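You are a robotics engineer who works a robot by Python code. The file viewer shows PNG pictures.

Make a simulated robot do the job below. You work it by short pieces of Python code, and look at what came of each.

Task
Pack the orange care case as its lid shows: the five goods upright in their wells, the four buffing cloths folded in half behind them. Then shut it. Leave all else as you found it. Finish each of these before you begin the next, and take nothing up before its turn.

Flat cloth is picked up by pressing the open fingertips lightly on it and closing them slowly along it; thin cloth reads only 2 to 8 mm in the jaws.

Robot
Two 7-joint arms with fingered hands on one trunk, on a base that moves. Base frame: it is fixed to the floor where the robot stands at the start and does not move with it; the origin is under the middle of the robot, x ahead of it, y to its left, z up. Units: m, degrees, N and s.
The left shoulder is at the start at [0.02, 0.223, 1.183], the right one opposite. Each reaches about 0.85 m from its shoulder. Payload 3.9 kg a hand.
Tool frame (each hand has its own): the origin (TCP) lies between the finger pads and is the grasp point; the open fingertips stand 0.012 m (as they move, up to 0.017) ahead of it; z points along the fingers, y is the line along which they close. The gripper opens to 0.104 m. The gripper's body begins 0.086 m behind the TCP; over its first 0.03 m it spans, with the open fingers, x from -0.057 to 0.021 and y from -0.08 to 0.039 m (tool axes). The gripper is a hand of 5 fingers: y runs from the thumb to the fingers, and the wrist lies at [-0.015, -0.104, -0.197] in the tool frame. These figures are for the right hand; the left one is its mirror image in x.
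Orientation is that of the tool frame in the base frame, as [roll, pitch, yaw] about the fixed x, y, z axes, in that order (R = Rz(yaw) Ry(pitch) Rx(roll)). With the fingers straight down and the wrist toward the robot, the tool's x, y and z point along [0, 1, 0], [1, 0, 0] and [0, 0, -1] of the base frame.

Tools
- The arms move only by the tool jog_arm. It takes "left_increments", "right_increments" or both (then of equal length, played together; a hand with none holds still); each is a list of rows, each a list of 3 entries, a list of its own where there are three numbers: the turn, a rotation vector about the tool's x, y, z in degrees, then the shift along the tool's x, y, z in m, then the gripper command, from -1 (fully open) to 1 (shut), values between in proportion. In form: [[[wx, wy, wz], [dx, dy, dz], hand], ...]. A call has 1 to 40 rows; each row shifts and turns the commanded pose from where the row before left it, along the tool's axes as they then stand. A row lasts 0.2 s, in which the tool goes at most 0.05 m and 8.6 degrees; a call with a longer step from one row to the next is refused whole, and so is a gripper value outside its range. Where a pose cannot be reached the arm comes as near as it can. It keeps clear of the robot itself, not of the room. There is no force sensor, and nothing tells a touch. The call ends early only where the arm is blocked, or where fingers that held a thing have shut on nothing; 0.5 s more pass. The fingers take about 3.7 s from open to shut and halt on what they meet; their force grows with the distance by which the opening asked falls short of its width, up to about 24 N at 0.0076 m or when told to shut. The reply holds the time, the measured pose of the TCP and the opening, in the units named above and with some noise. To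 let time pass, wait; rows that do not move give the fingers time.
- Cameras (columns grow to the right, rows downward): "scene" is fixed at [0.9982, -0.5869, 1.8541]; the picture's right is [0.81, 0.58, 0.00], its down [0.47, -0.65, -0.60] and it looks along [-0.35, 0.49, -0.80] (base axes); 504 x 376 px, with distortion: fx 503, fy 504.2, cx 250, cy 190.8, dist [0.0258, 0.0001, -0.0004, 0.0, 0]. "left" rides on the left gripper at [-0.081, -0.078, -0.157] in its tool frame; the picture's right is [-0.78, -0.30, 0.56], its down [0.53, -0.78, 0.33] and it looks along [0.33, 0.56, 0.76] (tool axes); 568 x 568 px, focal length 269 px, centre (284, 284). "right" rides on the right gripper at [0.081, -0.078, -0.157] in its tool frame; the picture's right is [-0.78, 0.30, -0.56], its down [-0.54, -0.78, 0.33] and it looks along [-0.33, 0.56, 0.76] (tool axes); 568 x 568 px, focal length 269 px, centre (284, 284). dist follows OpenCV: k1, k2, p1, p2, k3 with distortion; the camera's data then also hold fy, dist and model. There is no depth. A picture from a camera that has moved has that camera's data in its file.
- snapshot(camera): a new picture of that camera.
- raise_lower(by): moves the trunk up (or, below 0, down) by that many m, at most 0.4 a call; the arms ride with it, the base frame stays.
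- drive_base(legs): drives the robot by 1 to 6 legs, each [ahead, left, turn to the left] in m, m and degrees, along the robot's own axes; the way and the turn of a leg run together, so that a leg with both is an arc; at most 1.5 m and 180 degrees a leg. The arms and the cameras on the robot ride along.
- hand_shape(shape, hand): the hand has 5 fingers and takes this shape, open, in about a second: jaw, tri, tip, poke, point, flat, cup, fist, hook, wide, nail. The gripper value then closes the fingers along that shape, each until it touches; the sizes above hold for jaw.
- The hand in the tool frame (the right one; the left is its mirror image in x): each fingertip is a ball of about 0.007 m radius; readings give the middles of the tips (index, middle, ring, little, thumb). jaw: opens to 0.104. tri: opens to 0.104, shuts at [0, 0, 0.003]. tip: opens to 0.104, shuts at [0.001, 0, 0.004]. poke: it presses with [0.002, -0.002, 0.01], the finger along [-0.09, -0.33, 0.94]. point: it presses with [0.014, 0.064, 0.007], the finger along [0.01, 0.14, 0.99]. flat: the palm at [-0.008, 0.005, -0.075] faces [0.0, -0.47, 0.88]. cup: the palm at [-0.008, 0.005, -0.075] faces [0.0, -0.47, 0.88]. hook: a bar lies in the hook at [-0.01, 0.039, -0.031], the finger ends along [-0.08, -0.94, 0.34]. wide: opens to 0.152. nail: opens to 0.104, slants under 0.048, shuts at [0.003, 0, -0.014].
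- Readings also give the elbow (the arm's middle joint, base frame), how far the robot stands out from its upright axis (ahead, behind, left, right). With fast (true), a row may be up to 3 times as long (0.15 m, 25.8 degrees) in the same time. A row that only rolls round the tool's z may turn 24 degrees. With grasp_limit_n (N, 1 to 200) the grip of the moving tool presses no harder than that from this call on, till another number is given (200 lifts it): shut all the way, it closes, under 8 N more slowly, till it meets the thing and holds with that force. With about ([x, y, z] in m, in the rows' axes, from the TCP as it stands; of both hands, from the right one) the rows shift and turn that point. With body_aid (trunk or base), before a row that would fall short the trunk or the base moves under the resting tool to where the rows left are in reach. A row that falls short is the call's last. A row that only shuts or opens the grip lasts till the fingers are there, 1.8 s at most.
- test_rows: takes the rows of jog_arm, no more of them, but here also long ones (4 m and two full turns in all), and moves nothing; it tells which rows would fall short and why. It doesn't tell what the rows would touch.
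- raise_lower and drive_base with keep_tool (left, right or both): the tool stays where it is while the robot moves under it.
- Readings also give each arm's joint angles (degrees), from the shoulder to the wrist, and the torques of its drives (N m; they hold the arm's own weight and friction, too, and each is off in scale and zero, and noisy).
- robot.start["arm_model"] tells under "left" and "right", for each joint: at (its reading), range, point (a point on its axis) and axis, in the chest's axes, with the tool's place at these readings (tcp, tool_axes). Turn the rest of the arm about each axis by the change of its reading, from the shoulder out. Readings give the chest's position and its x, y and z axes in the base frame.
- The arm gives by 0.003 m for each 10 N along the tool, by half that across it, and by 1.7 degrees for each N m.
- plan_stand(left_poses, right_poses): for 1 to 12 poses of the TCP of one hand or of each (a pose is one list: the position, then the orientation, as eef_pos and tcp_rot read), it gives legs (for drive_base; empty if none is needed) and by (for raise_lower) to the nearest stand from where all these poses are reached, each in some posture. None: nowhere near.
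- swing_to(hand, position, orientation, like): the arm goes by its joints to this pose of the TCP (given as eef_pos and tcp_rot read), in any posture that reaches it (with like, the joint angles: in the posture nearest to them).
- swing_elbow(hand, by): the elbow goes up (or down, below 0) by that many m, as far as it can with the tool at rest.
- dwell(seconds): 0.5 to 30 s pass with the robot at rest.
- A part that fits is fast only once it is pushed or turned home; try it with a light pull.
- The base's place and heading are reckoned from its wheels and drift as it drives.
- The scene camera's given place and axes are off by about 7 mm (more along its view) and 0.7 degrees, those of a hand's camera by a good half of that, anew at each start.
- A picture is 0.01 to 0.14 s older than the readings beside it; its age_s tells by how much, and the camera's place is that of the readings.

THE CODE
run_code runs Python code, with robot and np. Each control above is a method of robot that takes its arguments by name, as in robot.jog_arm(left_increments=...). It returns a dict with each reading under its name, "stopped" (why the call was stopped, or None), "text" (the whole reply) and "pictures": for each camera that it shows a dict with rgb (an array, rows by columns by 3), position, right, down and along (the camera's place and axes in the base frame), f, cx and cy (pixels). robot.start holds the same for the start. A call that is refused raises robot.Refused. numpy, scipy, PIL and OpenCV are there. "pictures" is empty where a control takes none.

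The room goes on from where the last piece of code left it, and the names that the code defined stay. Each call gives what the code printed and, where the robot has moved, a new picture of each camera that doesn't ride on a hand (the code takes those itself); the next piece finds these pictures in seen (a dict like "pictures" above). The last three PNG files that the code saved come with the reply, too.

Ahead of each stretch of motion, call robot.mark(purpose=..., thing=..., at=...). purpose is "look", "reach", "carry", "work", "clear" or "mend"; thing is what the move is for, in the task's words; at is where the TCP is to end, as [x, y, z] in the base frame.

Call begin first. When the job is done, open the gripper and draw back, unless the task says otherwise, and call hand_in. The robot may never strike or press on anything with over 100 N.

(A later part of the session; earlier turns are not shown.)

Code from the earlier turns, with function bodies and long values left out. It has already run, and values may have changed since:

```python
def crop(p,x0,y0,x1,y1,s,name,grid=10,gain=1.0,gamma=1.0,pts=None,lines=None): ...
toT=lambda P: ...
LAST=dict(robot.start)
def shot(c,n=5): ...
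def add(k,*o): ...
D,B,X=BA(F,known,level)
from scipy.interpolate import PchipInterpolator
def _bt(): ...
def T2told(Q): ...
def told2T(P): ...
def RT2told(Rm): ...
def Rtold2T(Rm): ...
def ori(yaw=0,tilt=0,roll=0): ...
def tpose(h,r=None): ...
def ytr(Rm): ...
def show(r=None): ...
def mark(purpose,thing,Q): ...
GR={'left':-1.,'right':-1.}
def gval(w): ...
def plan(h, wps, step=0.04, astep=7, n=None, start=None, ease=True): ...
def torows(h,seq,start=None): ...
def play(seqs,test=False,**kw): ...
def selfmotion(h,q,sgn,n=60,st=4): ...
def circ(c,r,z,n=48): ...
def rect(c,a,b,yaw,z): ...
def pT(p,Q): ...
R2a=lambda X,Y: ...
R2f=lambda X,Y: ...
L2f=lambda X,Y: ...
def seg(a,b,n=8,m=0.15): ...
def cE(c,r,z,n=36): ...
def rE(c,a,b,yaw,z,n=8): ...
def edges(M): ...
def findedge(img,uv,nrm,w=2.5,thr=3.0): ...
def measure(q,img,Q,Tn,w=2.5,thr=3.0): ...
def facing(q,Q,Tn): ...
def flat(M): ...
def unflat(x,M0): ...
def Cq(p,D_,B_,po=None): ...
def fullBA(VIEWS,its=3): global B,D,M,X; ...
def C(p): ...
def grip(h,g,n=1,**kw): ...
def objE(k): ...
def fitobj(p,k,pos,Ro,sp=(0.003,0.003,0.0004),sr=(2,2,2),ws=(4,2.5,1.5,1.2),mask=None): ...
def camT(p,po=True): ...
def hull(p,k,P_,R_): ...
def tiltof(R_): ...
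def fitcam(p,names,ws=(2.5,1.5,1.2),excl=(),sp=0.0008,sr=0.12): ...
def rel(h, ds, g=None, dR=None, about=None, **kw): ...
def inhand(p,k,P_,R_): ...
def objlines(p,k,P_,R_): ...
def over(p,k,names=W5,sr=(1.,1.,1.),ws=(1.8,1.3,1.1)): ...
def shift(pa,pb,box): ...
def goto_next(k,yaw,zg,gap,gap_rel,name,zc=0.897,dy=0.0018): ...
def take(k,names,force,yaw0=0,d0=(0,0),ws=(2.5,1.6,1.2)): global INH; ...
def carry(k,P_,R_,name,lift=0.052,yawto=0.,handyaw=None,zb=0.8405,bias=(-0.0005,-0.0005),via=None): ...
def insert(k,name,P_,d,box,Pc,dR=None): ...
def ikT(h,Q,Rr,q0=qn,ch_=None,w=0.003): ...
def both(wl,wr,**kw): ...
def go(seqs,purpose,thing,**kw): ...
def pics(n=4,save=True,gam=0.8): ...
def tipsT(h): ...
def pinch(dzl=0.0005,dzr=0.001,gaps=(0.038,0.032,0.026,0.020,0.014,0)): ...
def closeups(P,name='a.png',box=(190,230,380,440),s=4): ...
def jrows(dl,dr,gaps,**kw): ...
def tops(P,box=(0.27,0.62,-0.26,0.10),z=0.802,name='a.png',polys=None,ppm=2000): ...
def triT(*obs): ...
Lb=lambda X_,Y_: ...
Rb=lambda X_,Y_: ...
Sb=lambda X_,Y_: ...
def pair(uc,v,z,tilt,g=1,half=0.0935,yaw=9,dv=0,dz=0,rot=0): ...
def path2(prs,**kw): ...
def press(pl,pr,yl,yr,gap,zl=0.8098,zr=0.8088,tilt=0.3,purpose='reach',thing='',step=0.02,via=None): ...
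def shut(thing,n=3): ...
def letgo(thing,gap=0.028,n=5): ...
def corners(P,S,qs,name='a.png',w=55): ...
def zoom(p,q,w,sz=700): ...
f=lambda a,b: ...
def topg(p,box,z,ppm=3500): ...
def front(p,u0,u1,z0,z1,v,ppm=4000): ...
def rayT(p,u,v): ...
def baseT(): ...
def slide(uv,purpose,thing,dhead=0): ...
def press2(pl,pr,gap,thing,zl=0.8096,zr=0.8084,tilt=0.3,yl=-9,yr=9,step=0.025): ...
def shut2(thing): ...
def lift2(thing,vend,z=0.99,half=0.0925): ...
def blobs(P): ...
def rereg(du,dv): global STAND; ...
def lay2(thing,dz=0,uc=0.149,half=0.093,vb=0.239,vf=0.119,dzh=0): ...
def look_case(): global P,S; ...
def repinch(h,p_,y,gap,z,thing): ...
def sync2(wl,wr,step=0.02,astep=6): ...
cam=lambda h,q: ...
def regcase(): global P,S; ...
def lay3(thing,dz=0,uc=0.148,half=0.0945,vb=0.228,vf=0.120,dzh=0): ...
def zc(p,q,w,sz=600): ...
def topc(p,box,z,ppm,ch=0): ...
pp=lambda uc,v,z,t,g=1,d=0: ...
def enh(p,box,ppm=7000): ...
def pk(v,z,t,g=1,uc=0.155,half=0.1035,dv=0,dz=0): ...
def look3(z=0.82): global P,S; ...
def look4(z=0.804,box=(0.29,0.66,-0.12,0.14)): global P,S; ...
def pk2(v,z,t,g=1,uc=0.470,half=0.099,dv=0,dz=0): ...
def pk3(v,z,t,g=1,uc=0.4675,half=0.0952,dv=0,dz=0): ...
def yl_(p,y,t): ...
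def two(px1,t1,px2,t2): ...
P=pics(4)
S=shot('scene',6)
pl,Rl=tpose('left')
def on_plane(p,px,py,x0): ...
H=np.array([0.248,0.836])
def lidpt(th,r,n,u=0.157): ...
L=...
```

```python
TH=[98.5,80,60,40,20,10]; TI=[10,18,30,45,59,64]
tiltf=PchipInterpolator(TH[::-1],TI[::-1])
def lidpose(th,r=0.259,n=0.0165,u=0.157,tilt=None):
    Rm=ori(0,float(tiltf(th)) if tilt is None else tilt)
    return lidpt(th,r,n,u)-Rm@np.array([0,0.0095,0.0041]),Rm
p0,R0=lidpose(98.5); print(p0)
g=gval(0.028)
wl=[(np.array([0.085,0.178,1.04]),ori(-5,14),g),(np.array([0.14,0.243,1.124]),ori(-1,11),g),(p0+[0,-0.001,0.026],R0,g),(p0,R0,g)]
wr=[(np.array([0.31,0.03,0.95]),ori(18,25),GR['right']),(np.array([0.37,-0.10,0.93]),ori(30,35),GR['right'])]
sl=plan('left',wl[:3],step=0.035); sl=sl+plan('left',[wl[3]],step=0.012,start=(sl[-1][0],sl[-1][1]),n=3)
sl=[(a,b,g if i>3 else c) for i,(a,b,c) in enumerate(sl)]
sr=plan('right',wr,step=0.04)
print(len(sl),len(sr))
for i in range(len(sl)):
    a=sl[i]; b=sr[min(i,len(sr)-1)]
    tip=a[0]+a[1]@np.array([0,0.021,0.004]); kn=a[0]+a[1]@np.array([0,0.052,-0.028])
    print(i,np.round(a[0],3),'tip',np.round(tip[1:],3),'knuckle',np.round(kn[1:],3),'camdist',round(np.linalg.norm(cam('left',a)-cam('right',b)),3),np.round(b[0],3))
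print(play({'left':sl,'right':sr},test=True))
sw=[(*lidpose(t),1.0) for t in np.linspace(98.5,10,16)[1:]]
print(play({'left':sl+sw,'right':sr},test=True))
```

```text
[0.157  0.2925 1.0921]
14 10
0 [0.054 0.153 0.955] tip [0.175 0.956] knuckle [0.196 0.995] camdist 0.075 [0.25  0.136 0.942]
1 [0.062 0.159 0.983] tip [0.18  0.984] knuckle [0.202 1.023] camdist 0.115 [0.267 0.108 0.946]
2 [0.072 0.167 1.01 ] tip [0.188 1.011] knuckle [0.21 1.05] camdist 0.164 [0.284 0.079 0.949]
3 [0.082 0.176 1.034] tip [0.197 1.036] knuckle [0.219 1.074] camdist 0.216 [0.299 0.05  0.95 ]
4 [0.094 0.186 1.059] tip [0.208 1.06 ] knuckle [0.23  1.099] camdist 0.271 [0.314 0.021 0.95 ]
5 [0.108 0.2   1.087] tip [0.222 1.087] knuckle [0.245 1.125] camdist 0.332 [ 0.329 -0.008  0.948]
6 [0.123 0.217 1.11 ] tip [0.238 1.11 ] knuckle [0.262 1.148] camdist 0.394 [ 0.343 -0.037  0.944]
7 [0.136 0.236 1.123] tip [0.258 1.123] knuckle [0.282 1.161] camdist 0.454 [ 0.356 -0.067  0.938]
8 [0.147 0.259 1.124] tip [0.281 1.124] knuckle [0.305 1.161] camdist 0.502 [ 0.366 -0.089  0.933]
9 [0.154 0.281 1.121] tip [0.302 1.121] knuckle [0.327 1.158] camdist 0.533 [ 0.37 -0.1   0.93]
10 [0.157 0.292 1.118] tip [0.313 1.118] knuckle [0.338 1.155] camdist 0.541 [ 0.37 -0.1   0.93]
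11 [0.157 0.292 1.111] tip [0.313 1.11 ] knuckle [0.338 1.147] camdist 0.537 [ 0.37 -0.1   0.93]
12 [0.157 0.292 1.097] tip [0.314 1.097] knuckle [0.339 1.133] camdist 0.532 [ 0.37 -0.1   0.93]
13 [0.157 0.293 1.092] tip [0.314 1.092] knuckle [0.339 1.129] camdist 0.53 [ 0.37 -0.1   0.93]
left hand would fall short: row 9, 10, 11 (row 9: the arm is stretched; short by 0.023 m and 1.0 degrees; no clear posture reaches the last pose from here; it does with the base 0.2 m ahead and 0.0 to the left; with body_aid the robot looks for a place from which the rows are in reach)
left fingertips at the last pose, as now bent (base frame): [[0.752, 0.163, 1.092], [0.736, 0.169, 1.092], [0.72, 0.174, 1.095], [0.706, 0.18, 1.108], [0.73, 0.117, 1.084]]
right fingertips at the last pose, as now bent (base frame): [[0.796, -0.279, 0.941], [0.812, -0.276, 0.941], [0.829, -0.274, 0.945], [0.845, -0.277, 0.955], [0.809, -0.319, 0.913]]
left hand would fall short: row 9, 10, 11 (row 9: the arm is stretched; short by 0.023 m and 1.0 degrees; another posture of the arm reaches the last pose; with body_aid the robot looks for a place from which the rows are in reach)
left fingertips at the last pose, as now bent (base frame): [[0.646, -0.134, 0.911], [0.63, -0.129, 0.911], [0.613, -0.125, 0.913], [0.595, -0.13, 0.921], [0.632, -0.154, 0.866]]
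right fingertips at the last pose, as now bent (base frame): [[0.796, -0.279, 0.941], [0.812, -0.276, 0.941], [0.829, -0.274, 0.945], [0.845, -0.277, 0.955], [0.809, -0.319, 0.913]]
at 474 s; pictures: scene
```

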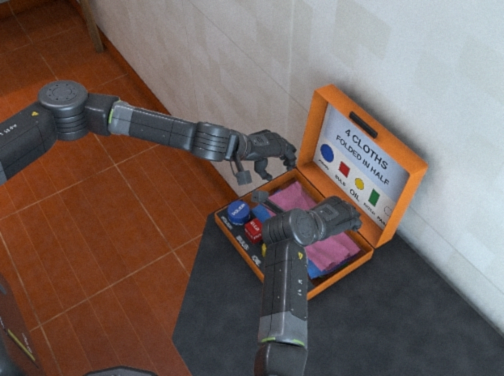

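```python
print(LAST['stands out'],LAST['chest position'],LAST['chest axes'],LAST['trunk travel left (down, up)'])
print(told2T(np.array(LAST['chest position'])))
for h in ['left','right']:
  for u in ([0.14] if h=='left' else [0.155]):
    for yaw in ([0,-10,-20] if h=='left' else [0,10,20]):
        for tilt in [10,20,30,40]:
            Rm=ori(yaw,tilt); p=np.array([u,0.292,1.115])
            p0_,R0_=tpose(h)
            t=play({h:[(np.array([(p0_[0]+u)/2,0.2,1.08]),Rm,GR[h]),(p,Rm,GR[h])]},test=True)
            print(h,u,yaw,tilt,t.split('\n')[0][:150])
```

```text
[0.72, 0.37, 0.44, 0.4] [0.4667, -0.6434, 1.1846] [[0.3447, 0.9381, -0.0346], [-0.9386, 0.3449, -0.0003], [0.0117, 0.0326, 0.9994]] [-0.299, 0.092]
[ 0.1659 -0.5372  1.1846]
left 0.14 0 10 left hand would fall short: row 2 (row 2: the arm is stretched; short by 0.057 m and 0.0 degrees; no clear posture reaches the last pose from here; it
left 0.14 0 20 left hand would fall short: row 2 (row 2: the arm is stretched; short by 0.026 m and 0.0 degrees; no clear posture reaches the last pose from here; it
left 0.14 0 30 every row is in reach
left 0.14 0 40 every row is in reach
left 0.14 -10 10 left hand would fall short: row 2 (row 2: the arm is stretched; short by 0.056 m and 0.0 degrees; no clear posture reaches the last pose from here; it
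left 0.14 -10 20 left hand would fall short: row 2 (row 2: the arm is stretched; short by 0.023 m and 0.0 degrees; no clear posture reaches the last pose from here; it
left 0.14 -10 30 every row is in reach
left 0.14 -10 40 every row is in reach
left 0.14 -20 10 left hand would fall short: row 2 (row 2: the arm is stretched; short by 0.061 m and 0.0 degrees; no clear posture reaches the last pose from here; it
left 0.14 -20 20 left hand would fall short: row 2 (row 2: the arm is stretched; short by 0.027 m and 0.0 degrees; no clear posture reaches the last pose from here; it
left 0.14 -20 30 every row is in reach
left 0.14 -20 40 every row is in reach
right 0.155 0 10 right hand would fall short: row 2 (row 2: the arm is stretched; short by 0.072 m and 0.0 degrees; no clear posture reaches the last pose from here; i
right 0.155 0 20 right hand would fall short: row 2 (row 2: the arm is stretched; short by 0.04 m and 0.0 degrees; no clear posture reaches the last pose from here; it
right 0.155 0 30 right hand would fall short: row 2 (row 2: the arm is stretched; short by 0.015 m and 0.0 degrees; no clear posture reaches the last pose from here; i
right 0.155 0 40 every row is in reach
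right 0.155 10 10 right hand would fall short: row 2 (row 2: the arm is stretched; short by 0.069 m and 0.0 degrees; no clear posture reaches the last pose from here; i
right 0.155 10 20 right hand would fall short: row 2 (row 2: the arm is stretched; short by 0.037 m and 0.0 degrees; no clear posture reaches the last pose from here; i
right 0.155 10 30 right hand would fall short: row 2 (row 2: the arm is stretched; short by 0.009 m and 0.0 degrees; the last pose is in reach with the trunk moved by -
right 0.155 10 40 every row is in reach
right 0.155 20 10 right hand would fall short: row 2 (row 2: the arm is stretched; short by 0.072 m and 0.0 degrees; no clear posture reaches the last pose from here; i
right 0.155 20 20 right hand would fall short: row 2 (row 2: the arm is stretched; short by 0.041 m and 0.0 degrees; no clear posture reaches the last pose from here; i
right 0.155 20 30 right hand would fall short: row 2 (row 2: the arm is stretched; short by 0.012 m and 0.0 degrees; the last pose is in reach with the trunk moved by -
right 0.155 20 40 every row is in reach
at 474 s; pictures: scene
```

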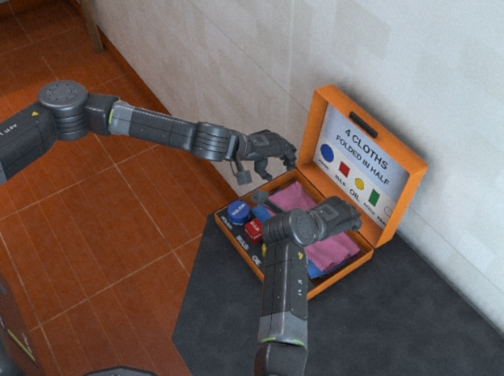

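```python
TH=[98.5,75,58,40,20,10]; TI=[32,32,35,45,59,64]
tiltf=PchipInterpolator(TH[::-1],TI[::-1])
def lidpose(th,gap,r=0.259,n=0.0175,u=0.152,tilt=None):
    Rm=ori(0,float(tiltf(th)) if tilt is None else tilt)
    return lidpt(th,r,n,u)-Rm@np.array([0,0.007+gap/2,0.0041]),Rm
p0,R0=lidpose(98.5,0.036,r=0.2595,n=0.026); print(p0)
g=GR['left']; print(g,gval(0.036))
wl=[(np.array([0.085,0.178,1.03]),ori(-5,22),g),(np.array([0.135,0.238,1.106]),ori(-1,31),g),(p0+[0,-0.002,0.024],R0,g)]
sl=plan('left',wl,step=0.035,ease=True); sl=sl[:-1]+[(p0+[0,-0.001,0.020],R0,g),(p0+[0,0,0.008],R0,g),(p0,R0,g)]
sr=plan('right',wr,step=0.04)
for i in range(len(sl)):
    a=sl[i]; b=sr[min(i,len(sr)-1)]
    tip=a[0]+a[1]@np.array([0,0.025,0.004]); kn=a[0]+a[1]@np.array([0,0.055,-0.028]); th=a[0]+a[1]@np.array([0,-0.027,0.003])
    print(i,np.round(a[0],3),'tip',np.round(tip[1:],3),'thumb',np.round(th[1:],3),'knuckle',np.round(kn[1:],3),'camdist',round(np.linalg.norm(cam('left',a)-cam('right',b)),3))
print(play({'left':sl,'right':sr},test=True))
sw=[(*lidpose(t,0.006),1.0) for t in np.linspace(98.5,10,16)[1:]]
print(play({'left':sl+sw,'right':sr},test=True))
```

```text
[0.152  0.2887 1.079 ]
0.3076923076923077 0.3076923076923077
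0 [0.055 0.154 0.955] tip [0.179 0.958] thumb [0.129 0.945] knuckle [0.199 0.997] camdist 0.073
1 [0.065 0.161 0.984] tip [0.186 0.988] thumb [0.136 0.972] knuckle [0.204 1.027] camdist 0.107
2 [0.076 0.17  1.01 ] tip [0.194 1.015] thumb [0.146 0.998] knuckle [0.211 1.056] camdist 0.15
3 [0.087 0.18  1.035] tip [0.205 1.041] thumb [0.156 1.022] knuckle [0.22  1.082] camdist 0.196
4 [0.101 0.193 1.062] tip [0.218 1.069] thumb [0.17  1.048] knuckle [0.231 1.111] camdist 0.245
5 [0.116 0.21  1.088] tip [0.234 1.096] thumb [0.188 1.073] knuckle [0.246 1.139] camdist 0.297
6 [0.13  0.23  1.104] tip [0.253 1.113] thumb [0.208 1.088] knuckle [0.263 1.156] camdist 0.349
7 [0.142 0.253 1.106] tip [0.276 1.115] thumb [0.232 1.089] knuckle [0.285 1.158] camdist 0.403
8 [0.149 0.275 1.105] tip [0.299 1.114] thumb [0.254 1.088] knuckle [0.307 1.157] camdist 0.45
9 [0.152 0.288 1.099] tip [0.311 1.109] thumb [0.266 1.082] knuckle [0.32  1.152] camdist 0.471
10 [0.152 0.289 1.087] tip [0.312 1.097] thumb [0.267 1.07 ] knuckle [0.321 1.14 ] camdist 0.468
11 [0.152 0.289 1.079] tip [0.312 1.089] thumb [0.267 1.062] knuckle [0.321 1.132] camdist 0.465
every row is in reach
left fingertips at the last pose, as now bent (base frame): [[0.746, 0.159, 1.088], [0.73, 0.165, 1.088], [0.713, 0.169, 1.091], [0.698, 0.17, 1.103], [0.725, 0.12, 1.062]]
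right fingertips at the last pose, as now bent (base frame): [[0.796, -0.279, 0.941], [0.812, -0.276, 0.941], [0.829, -0.274, 0.945], [0.845, -0.277, 0.955], [0.809, -0.319, 0.913]]
every row is in reach
left fingertips at the last pose, as now bent (base frame): [[0.641, -0.133, 0.912], [0.625, -0.127, 0.912], [0.608, -0.124, 0.913], [0.591, -0.129, 0.921], [0.628, -0.153, 0.866]]
right fingertips at the last pose, as now bent (base frame): [[0.796, -0.279, 0.941], [0.812, -0.276, 0.941], [0.829, -0.274, 0.945], [0.845, -0.277, 0.955], [0.809, -0.319, 0.913]]
at 474 s; pictures: scene
```

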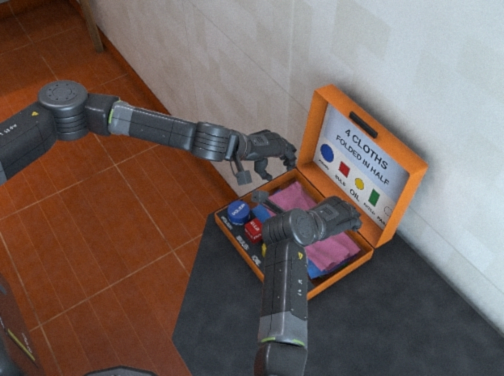

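```python
mark('reach','lid of the care case',p0)
r=play({'left':sl,'right':sr}); show()
P=pics(4)
S=shot('scene',6)
crop(S,280,60,440,200,7,'s2.png',grid=20)
print(tipsT('left').round(4))
TQ0=np.array(LAST['left_joint torques']); print(TQ0)
```

```text
left [0.1525 0.2892 1.078 ] ytr [ 0.04 31.6   0.  ] gap 0.036 q [90.9, -5.3, -81.8, 25.5, 31.9, -38.7, 55.6]
right [ 0.3694 -0.0992  0.9306] ytr [29.74 34.7   0.2 ] gap 0.036 q [35.5, 77.6, -63.4, 132.0, -13.8, -24.1, 82.9]
t 477.7 stopped None {"left joints allow a turn about the tool's z of": [20.0, -10.0], "right joints allow a turn about the tool's z of": [100.0, -20.0]}
[[0.1581 0.3131 1.0876]
 [0.1416 0.3124 1.0877]
 [0.1239 0.311  1.0894]
 [0.1095 0.3064 1.1038]
 [0.1523 0.2679 1.0613]]
[20.78  2.01  3.83  1.16 -0.25  0.48 -0.35]
at 478 s; pictures: scene, left.png, right.png, s2.png
```

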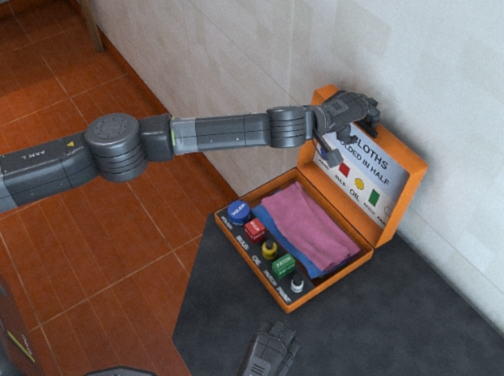

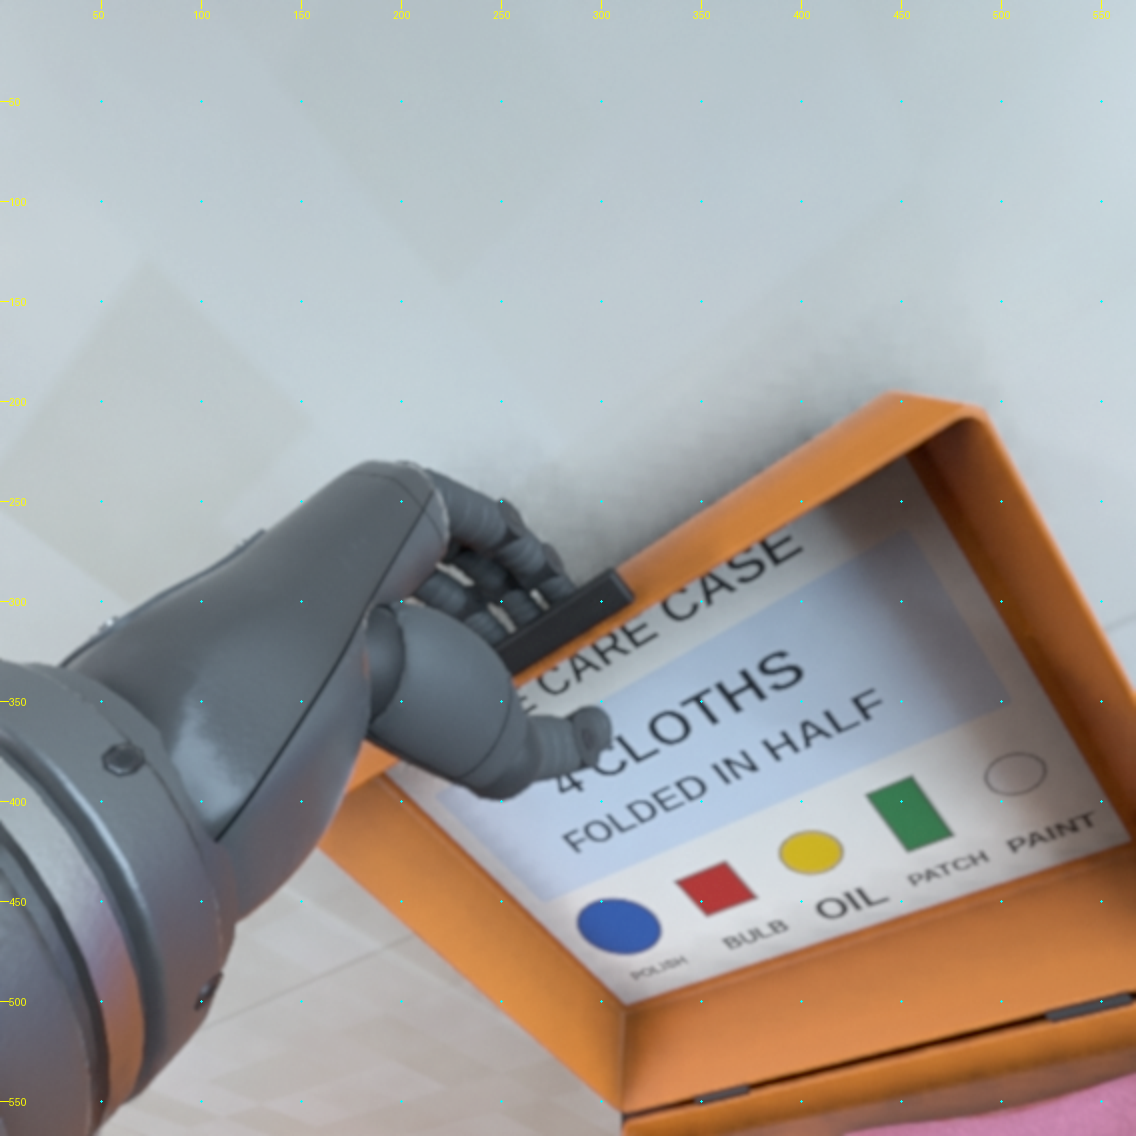

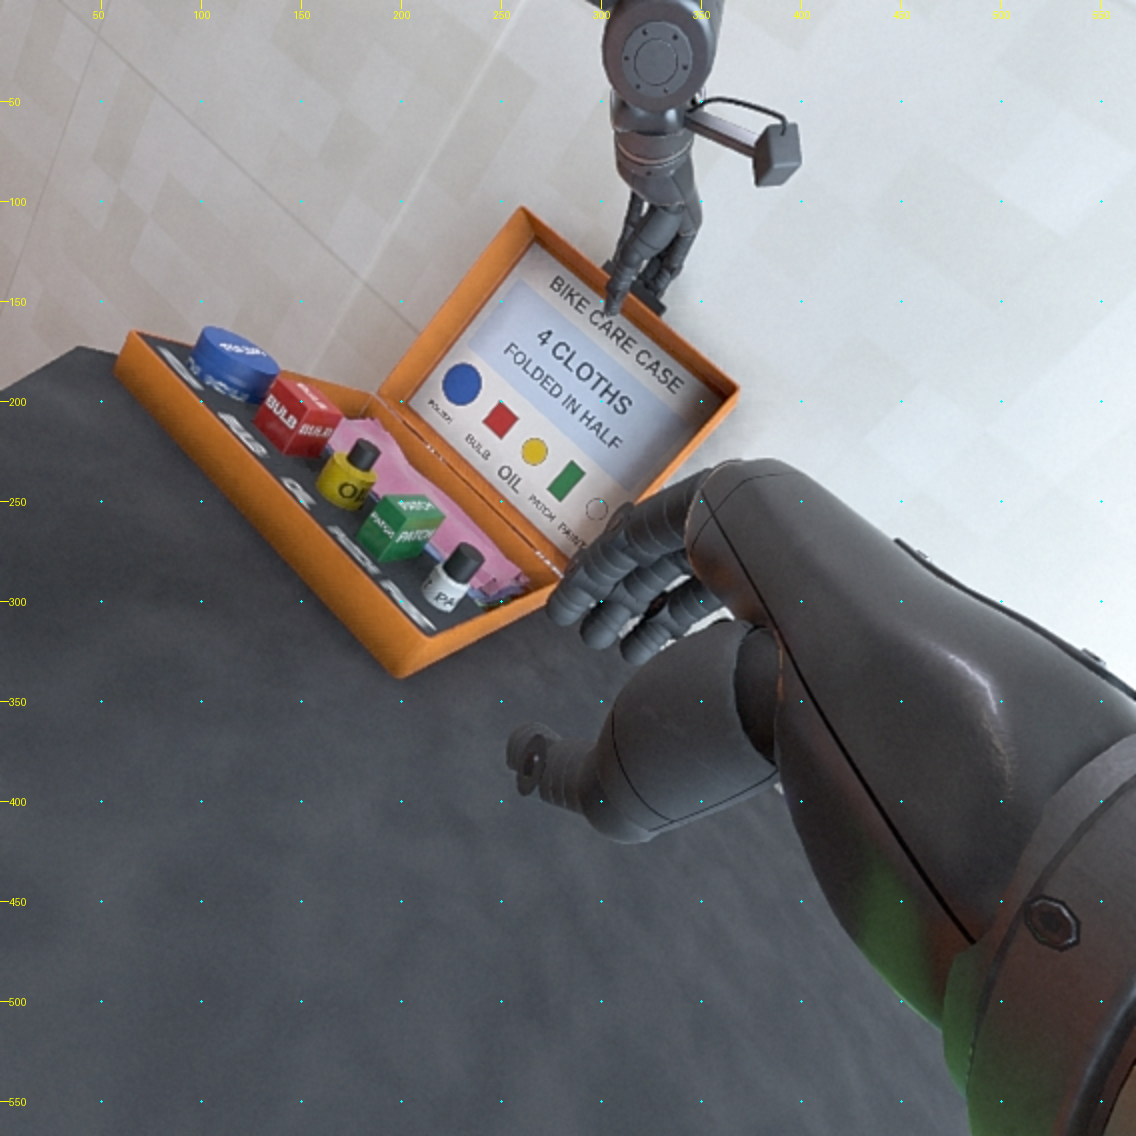

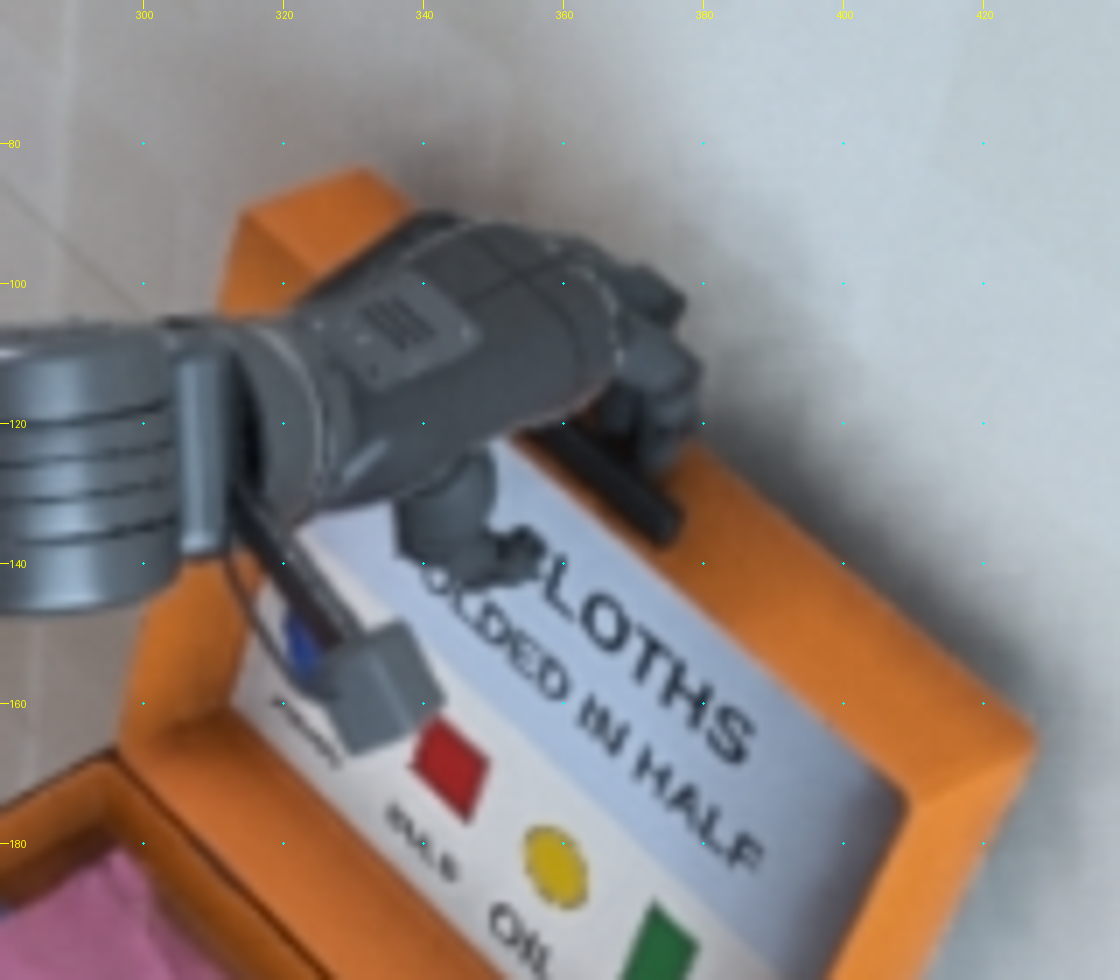

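```python
ths=[97.5,95,91.5,87,82,77,72,67.5,64.5,63]
gaps=[0.033,0.030,0.027,0.024,0.021,0.018,0.018,0.018,0.018,0.018]
ns=[0.0225,0.0195,0.0175]+[0.0175]*7
sw=[(*lidpose(t,gp,r=0.2592,n=n),gval(gp)) for t,gp,n in zip(ths,gaps,ns)]
print([np.round(a[0],3) for a in sw])
S0=S; P0=P
r=go({'left':sw},'work','lid of the care case',grasp_limit_n=12)
P=pics(4)
S=shot('scene',6)
crop(S,190,60,440,320,4,'s2.png',grid=20)
print(tipsT('left').round(4)); print(LAST['left_joint torques'])
```

```text
[array([0.152, 0.282, 1.081]), array([0.152, 0.269, 1.084]), array([0.152, 0.253, 1.087]), array([0.152, 0.234, 1.089]), array([0.152, 0.212, 1.089]), array([0.152, 0.191, 1.087]), array([0.152, 0.169, 1.083]), array([0.152, 0.149, 1.077]), array([0.152, 0.137, 1.072]), array([0.152, 0.13 , 1.069])]
left [0.1522 0.13   1.0694] ytr [ 0.04 33.8   0.1 ] gap 0.0171 q [89.3, 19.6, -87.9, 90.7, 18.1, -73.1, 82.5]
right [ 0.3695 -0.0995  0.9302] ytr [29.74 34.7   0.2 ] gap 0.036 q [35.3, 77.6, -63.4, 131.8, -14.0, -24.0, 83.1]
t 481.0 stopped None {"left joints allow a turn about the tool's z of": [60.0, -110.0]}
[[0.1579 0.1456 1.0757]
 [0.1412 0.1455 1.075 ]
 [0.1243 0.1444 1.0786]
 [0.1096 0.1382 1.0889]
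 [0.1521 0.1166 1.058 ]]
[16.32, 0.75, 9.3, -0.43, -0.66, 0.1, -0.32]
at 481 s; pictures: scene, left.png, right.png, s2.png
```

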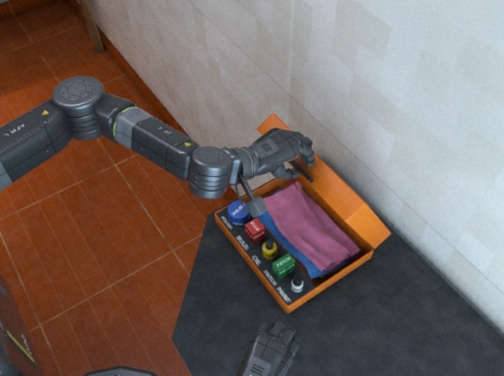

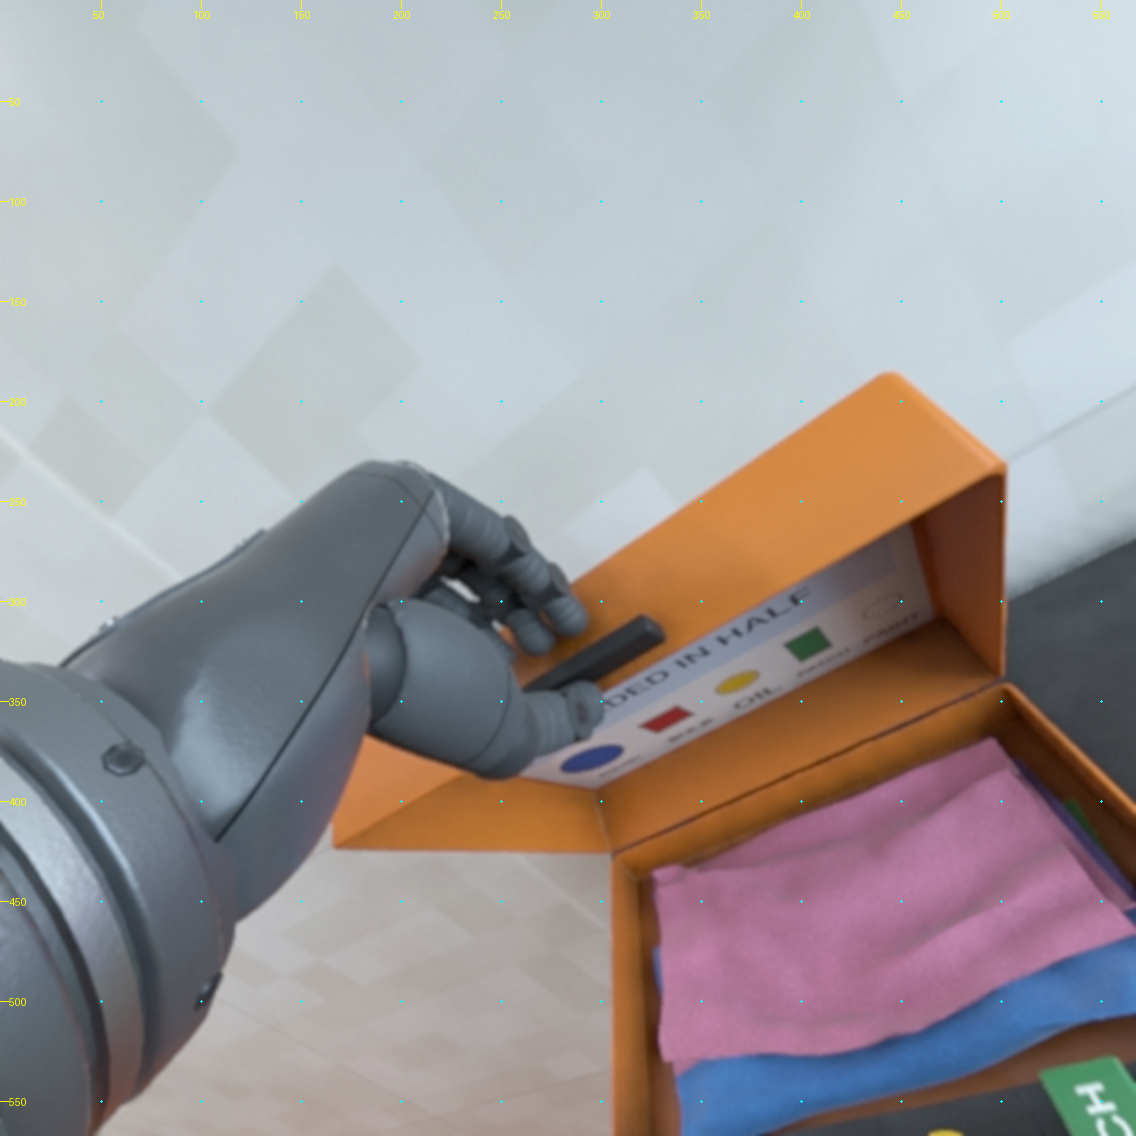

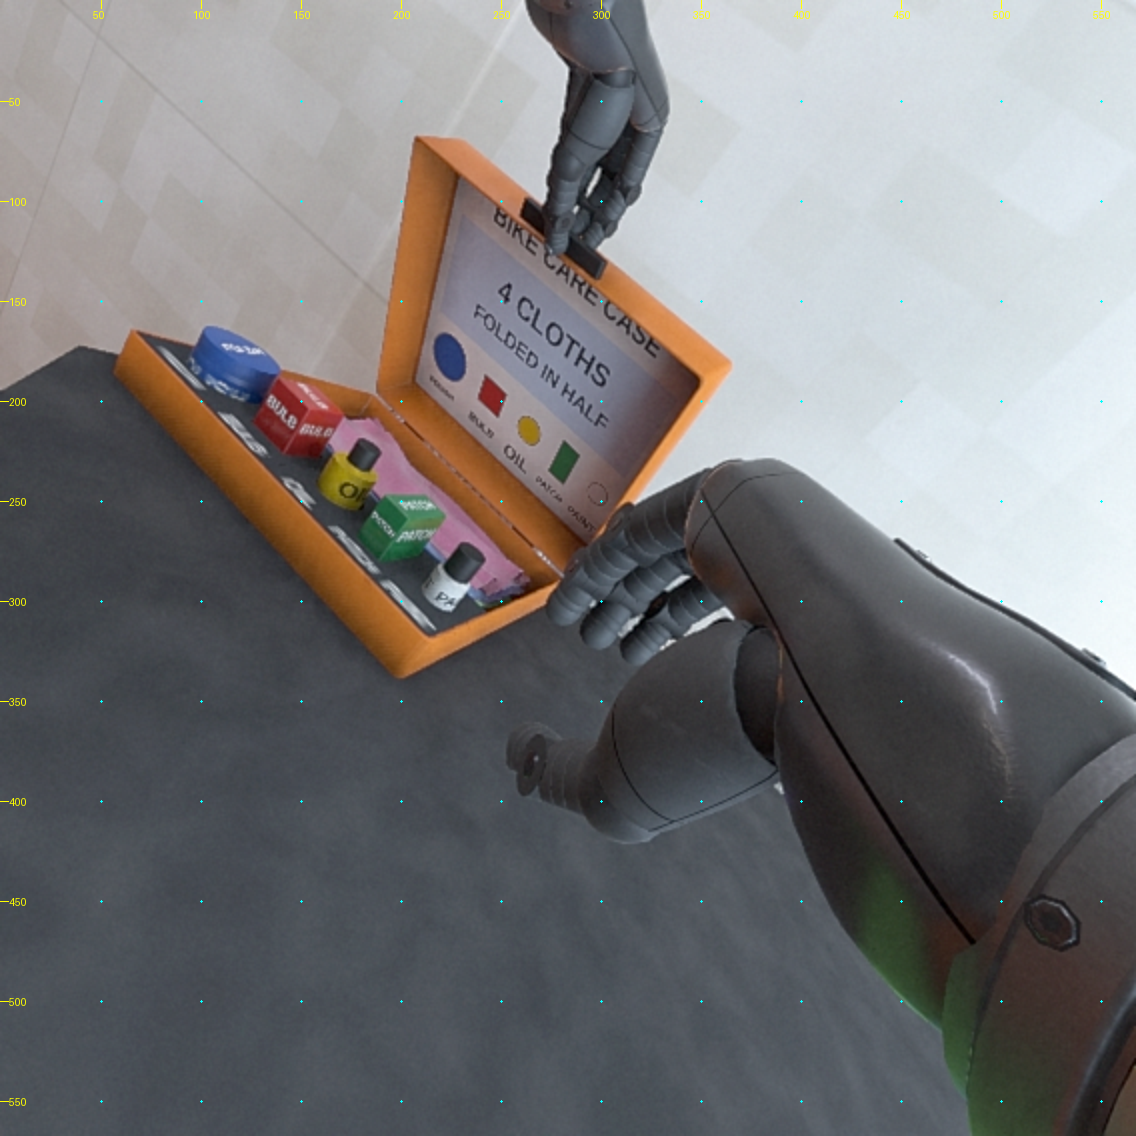

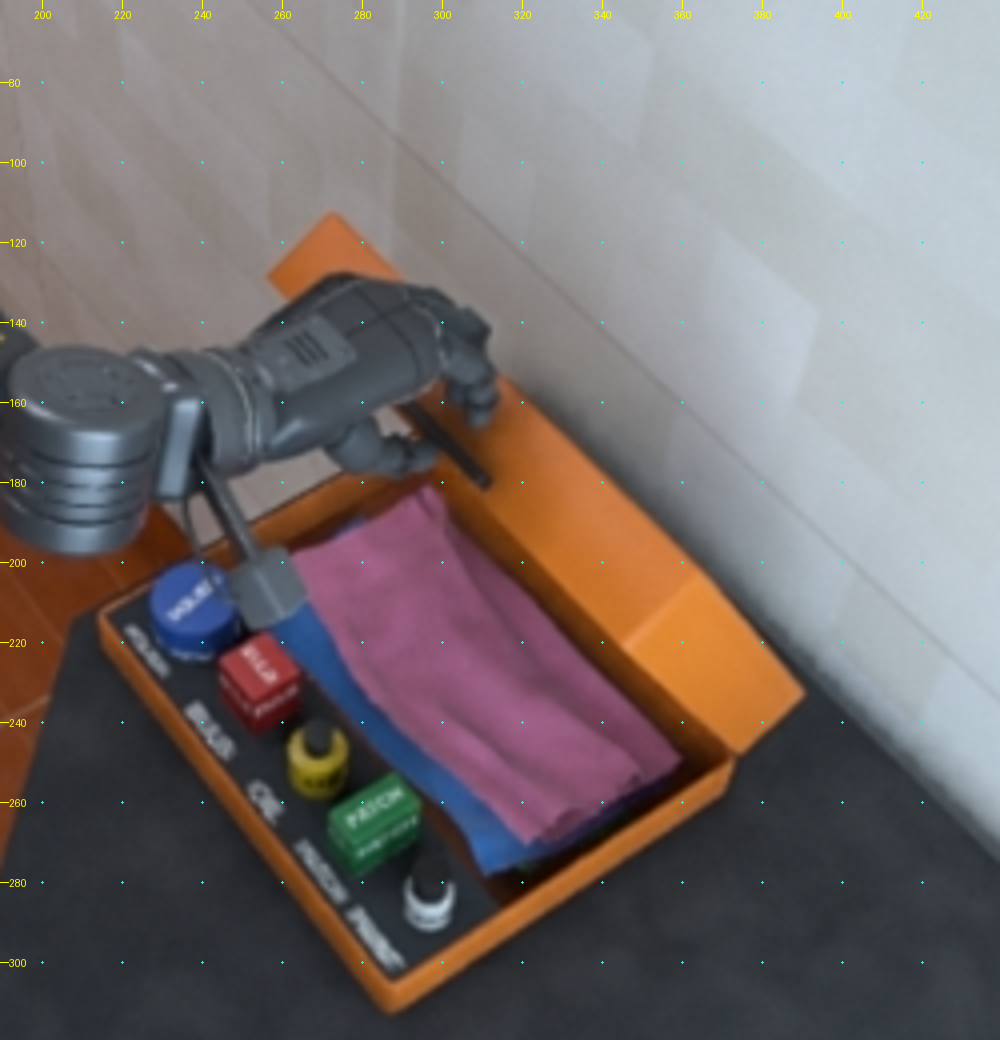

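```python
print(np.array(LAST['left_fingertips']))
def lidlines(th,dH=(0,0)):
    f=lambda r,n,u: lidpt(th,r,n,u)+[0,*dH]
    return [[f(0.2505,n,u) for n,u in [(0,-0.001),(0.052,-0.001),(0.052,0.2945),(0,0.2945),(0,-0.001)]],
            [f(0,0,0.2945),f(0.2505,0,0.2945)],[f(0,0,-0.001),f(0.2505,0,-0.001)],
            [f(r,n,u) for r,n,u in [(0.2505,0.005,0.187),(0.264,0.005,0.187),(0.264,0.010,0.187),(0.2505,0.010,0.187)]],[f(0.264,0.005,0.108),f(0.264,0.005,0.187)],[f(0.264,0.010,0.108),f(0.264,0.010,0.187)]]
def ov(p,th,box,s,name,**kw):
    crop(p,*box,s,name,grid=20,lines=[[tuple(np.ravel(pT(p,q))) for q in l] for l in lidlines(th)],**kw)
ov(P['left'],60,(240,170,520,400),4,'l2.png'); ov(P['right'],60,(180,50,380,230),5,'r2.png')
def thumbpose(phi,gap,tilt,r=0.259,u=0.152):
    Rm=ori(0,tilt); return lidpt(phi,r,0,u)-Rm@np.array([0,-(0.0085+gap/2),0.003]),Rm
phis=[58.3,56.5,54.3,52,49.5,47,44.3,41.5,38.5,35,31.3,27.3,23,18.7,14.5,10.7,7.3,4.3,1.8,-0.3,-1.8,-2.6]
gaps=[min(0.0175+0.0053*(i+1),0.08) for i in range(len(phis))]
tl=np.interp(phis[::-1],[-3,30,35,40,59.4],[54,54,53,50.5,34])[::-1]
rs=np.interp(phis[::-1],[-3,3,12,59.4],[0.261,0.2605,0.259,0.2585])[::-1]
sw2=[(*thumbpose(f,gp,t,r),gval(gp)) for f,gp,t,r in zip(phis,gaps,tl,rs)]
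for f,gp,t,a in zip(phis,gaps,tl,sw2):
    fg=a[0]+a[1]@np.array([0,0.007+gp/2,0.004]); th=np.radians(f+0.7+max(0,(90-f-t))*0.045)
    d=fg[1:]-H; print(f,round(gp,3),round(t,1),'off',round(t-(90-f),1),'TCP',a[0].round(3),'finger r,n',round(d@[-np.cos(th),np.sin(th)],4),round(d@[np.sin(th),np.cos(th)],4))
print(play({'left':sw2},test=True))
```

```text
[[-0.0057  0.0165  0.0034]
 [ 0.011   0.016   0.004 ]
 [ 0.0279  0.0171  0.0004]
 [ 0.0426  0.0176 -0.0116]
 [ 0.0001 -0.0175  0.002 ]]
58.3 0.023 34.9 off 3.2 TCP [0.152 0.127 1.07 ] finger r,n 0.2601 0.0351
56.5 0.028 36.5 off 3.0 TCP [0.152 0.122 1.067] finger r,n 0.2603 0.0404
54.3 0.033 38.3 off 2.6 TCP [0.152 0.115 1.064] finger r,n 0.2604 0.0457
52 0.039 40.3 off 2.3 TCP [0.152 0.108 1.06 ] finger r,n 0.2604 0.051
49.5 0.044 42.4 off 1.9 TCP [0.152 0.101 1.055] finger r,n 0.2603 0.0563
47 0.049 44.5 off 1.5 TCP [0.152 0.093 1.051] finger r,n 0.2602 0.0616
44.3 0.055 46.8 off 1.1 TCP [0.152 0.085 1.045] finger r,n 0.2599 0.0669
41.5 0.06 49.2 off 0.7 TCP [0.152 0.077 1.038] finger r,n 0.2595 0.0722
38.5 0.065 51.2 off -0.2 TCP [0.152 0.069 1.031] finger r,n 0.2584 0.0775
35 0.071 53.0 off -2.0 TCP [0.152 0.06  1.021] finger r,n 0.2559 0.0824
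31.3 0.076 53.7 off -5.0 TCP [0.152 0.052 1.01 ] finger r,n 0.2513 0.0868
27.3 0.08 54.0 off -8.7 TCP [0.152 0.044 0.996] finger r,n 0.2452 0.0896
23 0.08 54.0 off -13.0 TCP [0.152 0.036 0.978] finger r,n 0.2384 0.0875
18.7 0.08 54.0 off -17.3 TCP [0.152 0.029 0.96 ] finger r,n 0.2318 0.0849
14.5 0.08 54.0 off -21.5 TCP [0.152 0.023 0.942] finger r,n 0.2255 0.082
10.7 0.08 54.0 off -25.3 TCP [0.152 0.019 0.925] finger r,n 0.2201 0.0789
7.3 0.08 54.0 off -28.7 TCP [0.152 0.016 0.91 ] finger r,n 0.2158 0.0758
4.3 0.08 54.0 off -31.7 TCP [0.152 0.015 0.897] finger r,n 0.2121 0.0729
1.8 0.08 54.0 off -34.2 TCP [0.152 0.014 0.885] finger r,n 0.209 0.0703
-0.3 0.08 54.0 off -36.3 TCP [0.152 0.013 0.876] finger r,n 0.2064 0.068
-1.8 0.08 54.0 off -37.8 TCP [0.152 0.013 0.869] finger r,n 0.2045 0.0663
-2.6 0.08 54.0 off -38.6 TCP [0.152 0.013 0.865] finger r,n 0.2036 0.0654
every row is in reach
left fingertips at the last pose, as now bent (base frame): [[0.649, -0.11, 0.875], [0.633, -0.104, 0.875], [0.616, -0.101, 0.878], [0.599, -0.105, 0.886], [0.636, -0.127, 0.849]]
at 481 s; pictures: scene, l2.png, r2.png
```

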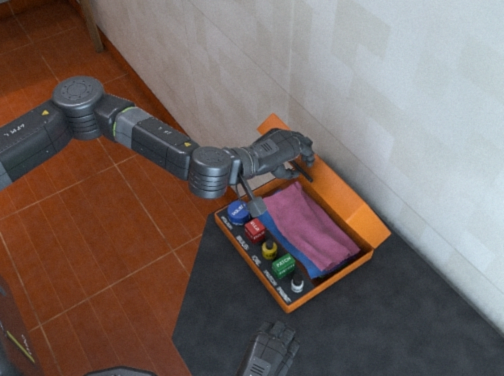

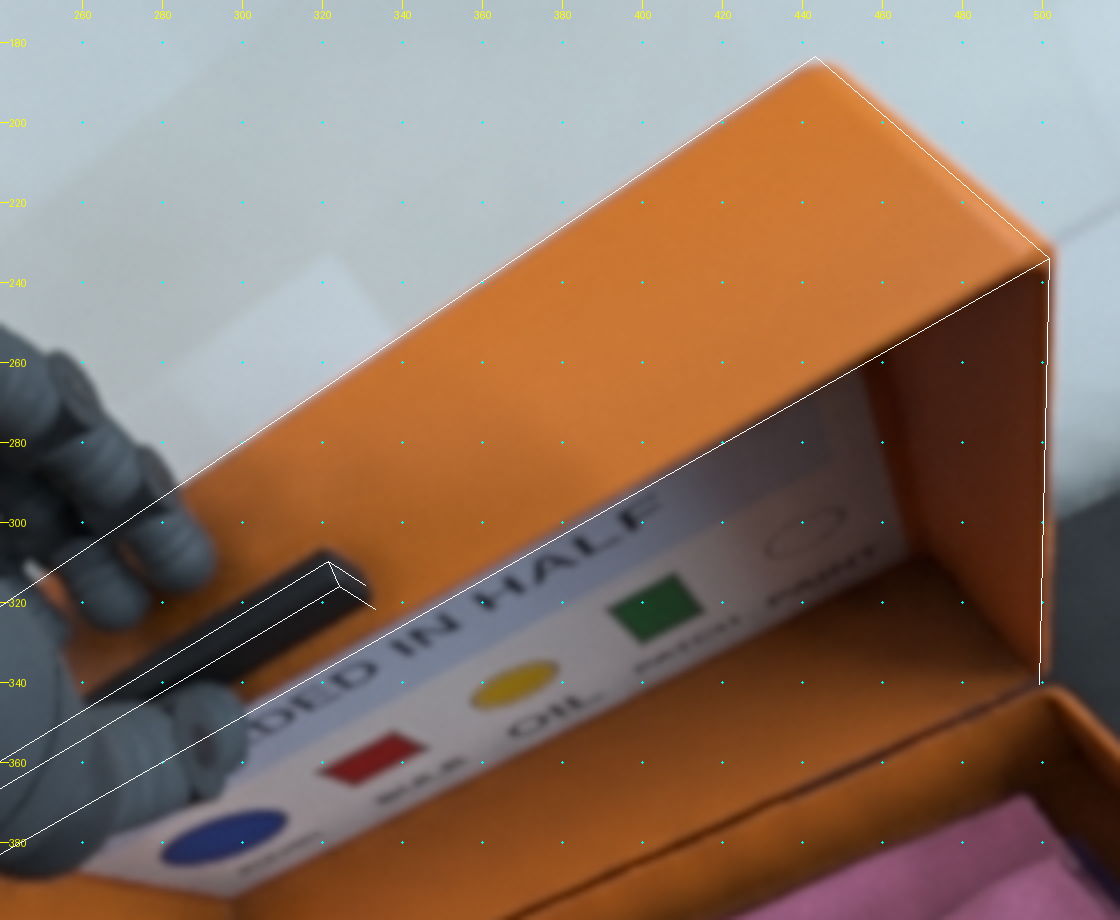

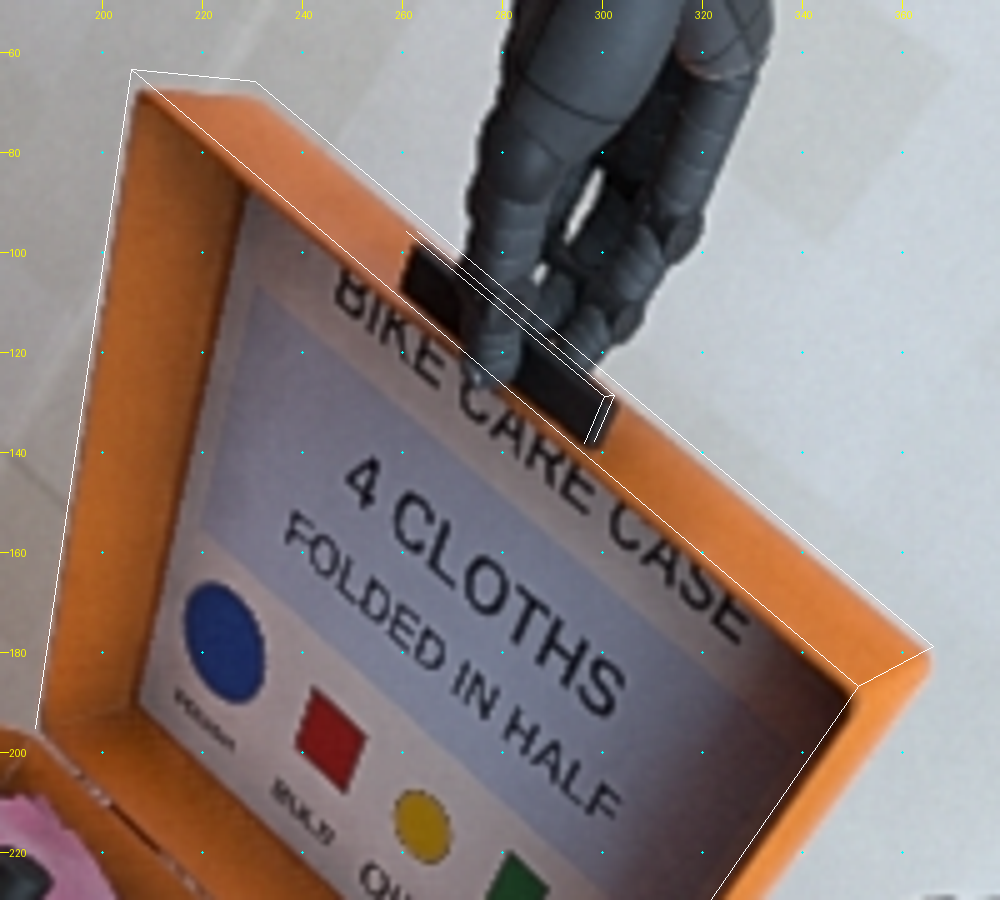

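```python
r=go({'left':sw2},'work','lid of the care case')
P=pics(4)
S=shot('scene',6)
crop(S,190,120,440,340,4,'s2.png',grid=20)
print(tipsT('left').round(4)); print(LAST['left_joint torques'])
```

```text
left [0.1522 0.0133 0.8652] ytr [-0.06 54.1  -0.1 ] gap 0.0815 q [63.1, 18.1, -110.2, 96.1, -34.0, -90.8, 113.3]
right [ 0.3696 -0.1001  0.9304] ytr [29.74 34.8   0.2 ] gap 0.036 q [35.2, 77.6, -63.4, 131.7, -14.1, -23.9, 83.1]
t 485.9 stopped None {"left joints allow a turn about the tool's z of": [120.0, -120.0]}
[[ 0.1585  0.0442  0.9017]
 [ 0.141   0.0446  0.9019]
 [ 0.1242  0.0412  0.9033]
 [ 0.11    0.0303  0.9137]
 [ 0.1514 -0.0126  0.8248]]
[11.47, 1.31, 5.77, 2.05, -0.37, -0.49, -0.29]
at 486 s; pictures: scene, left.png, right.png, s2.png
```

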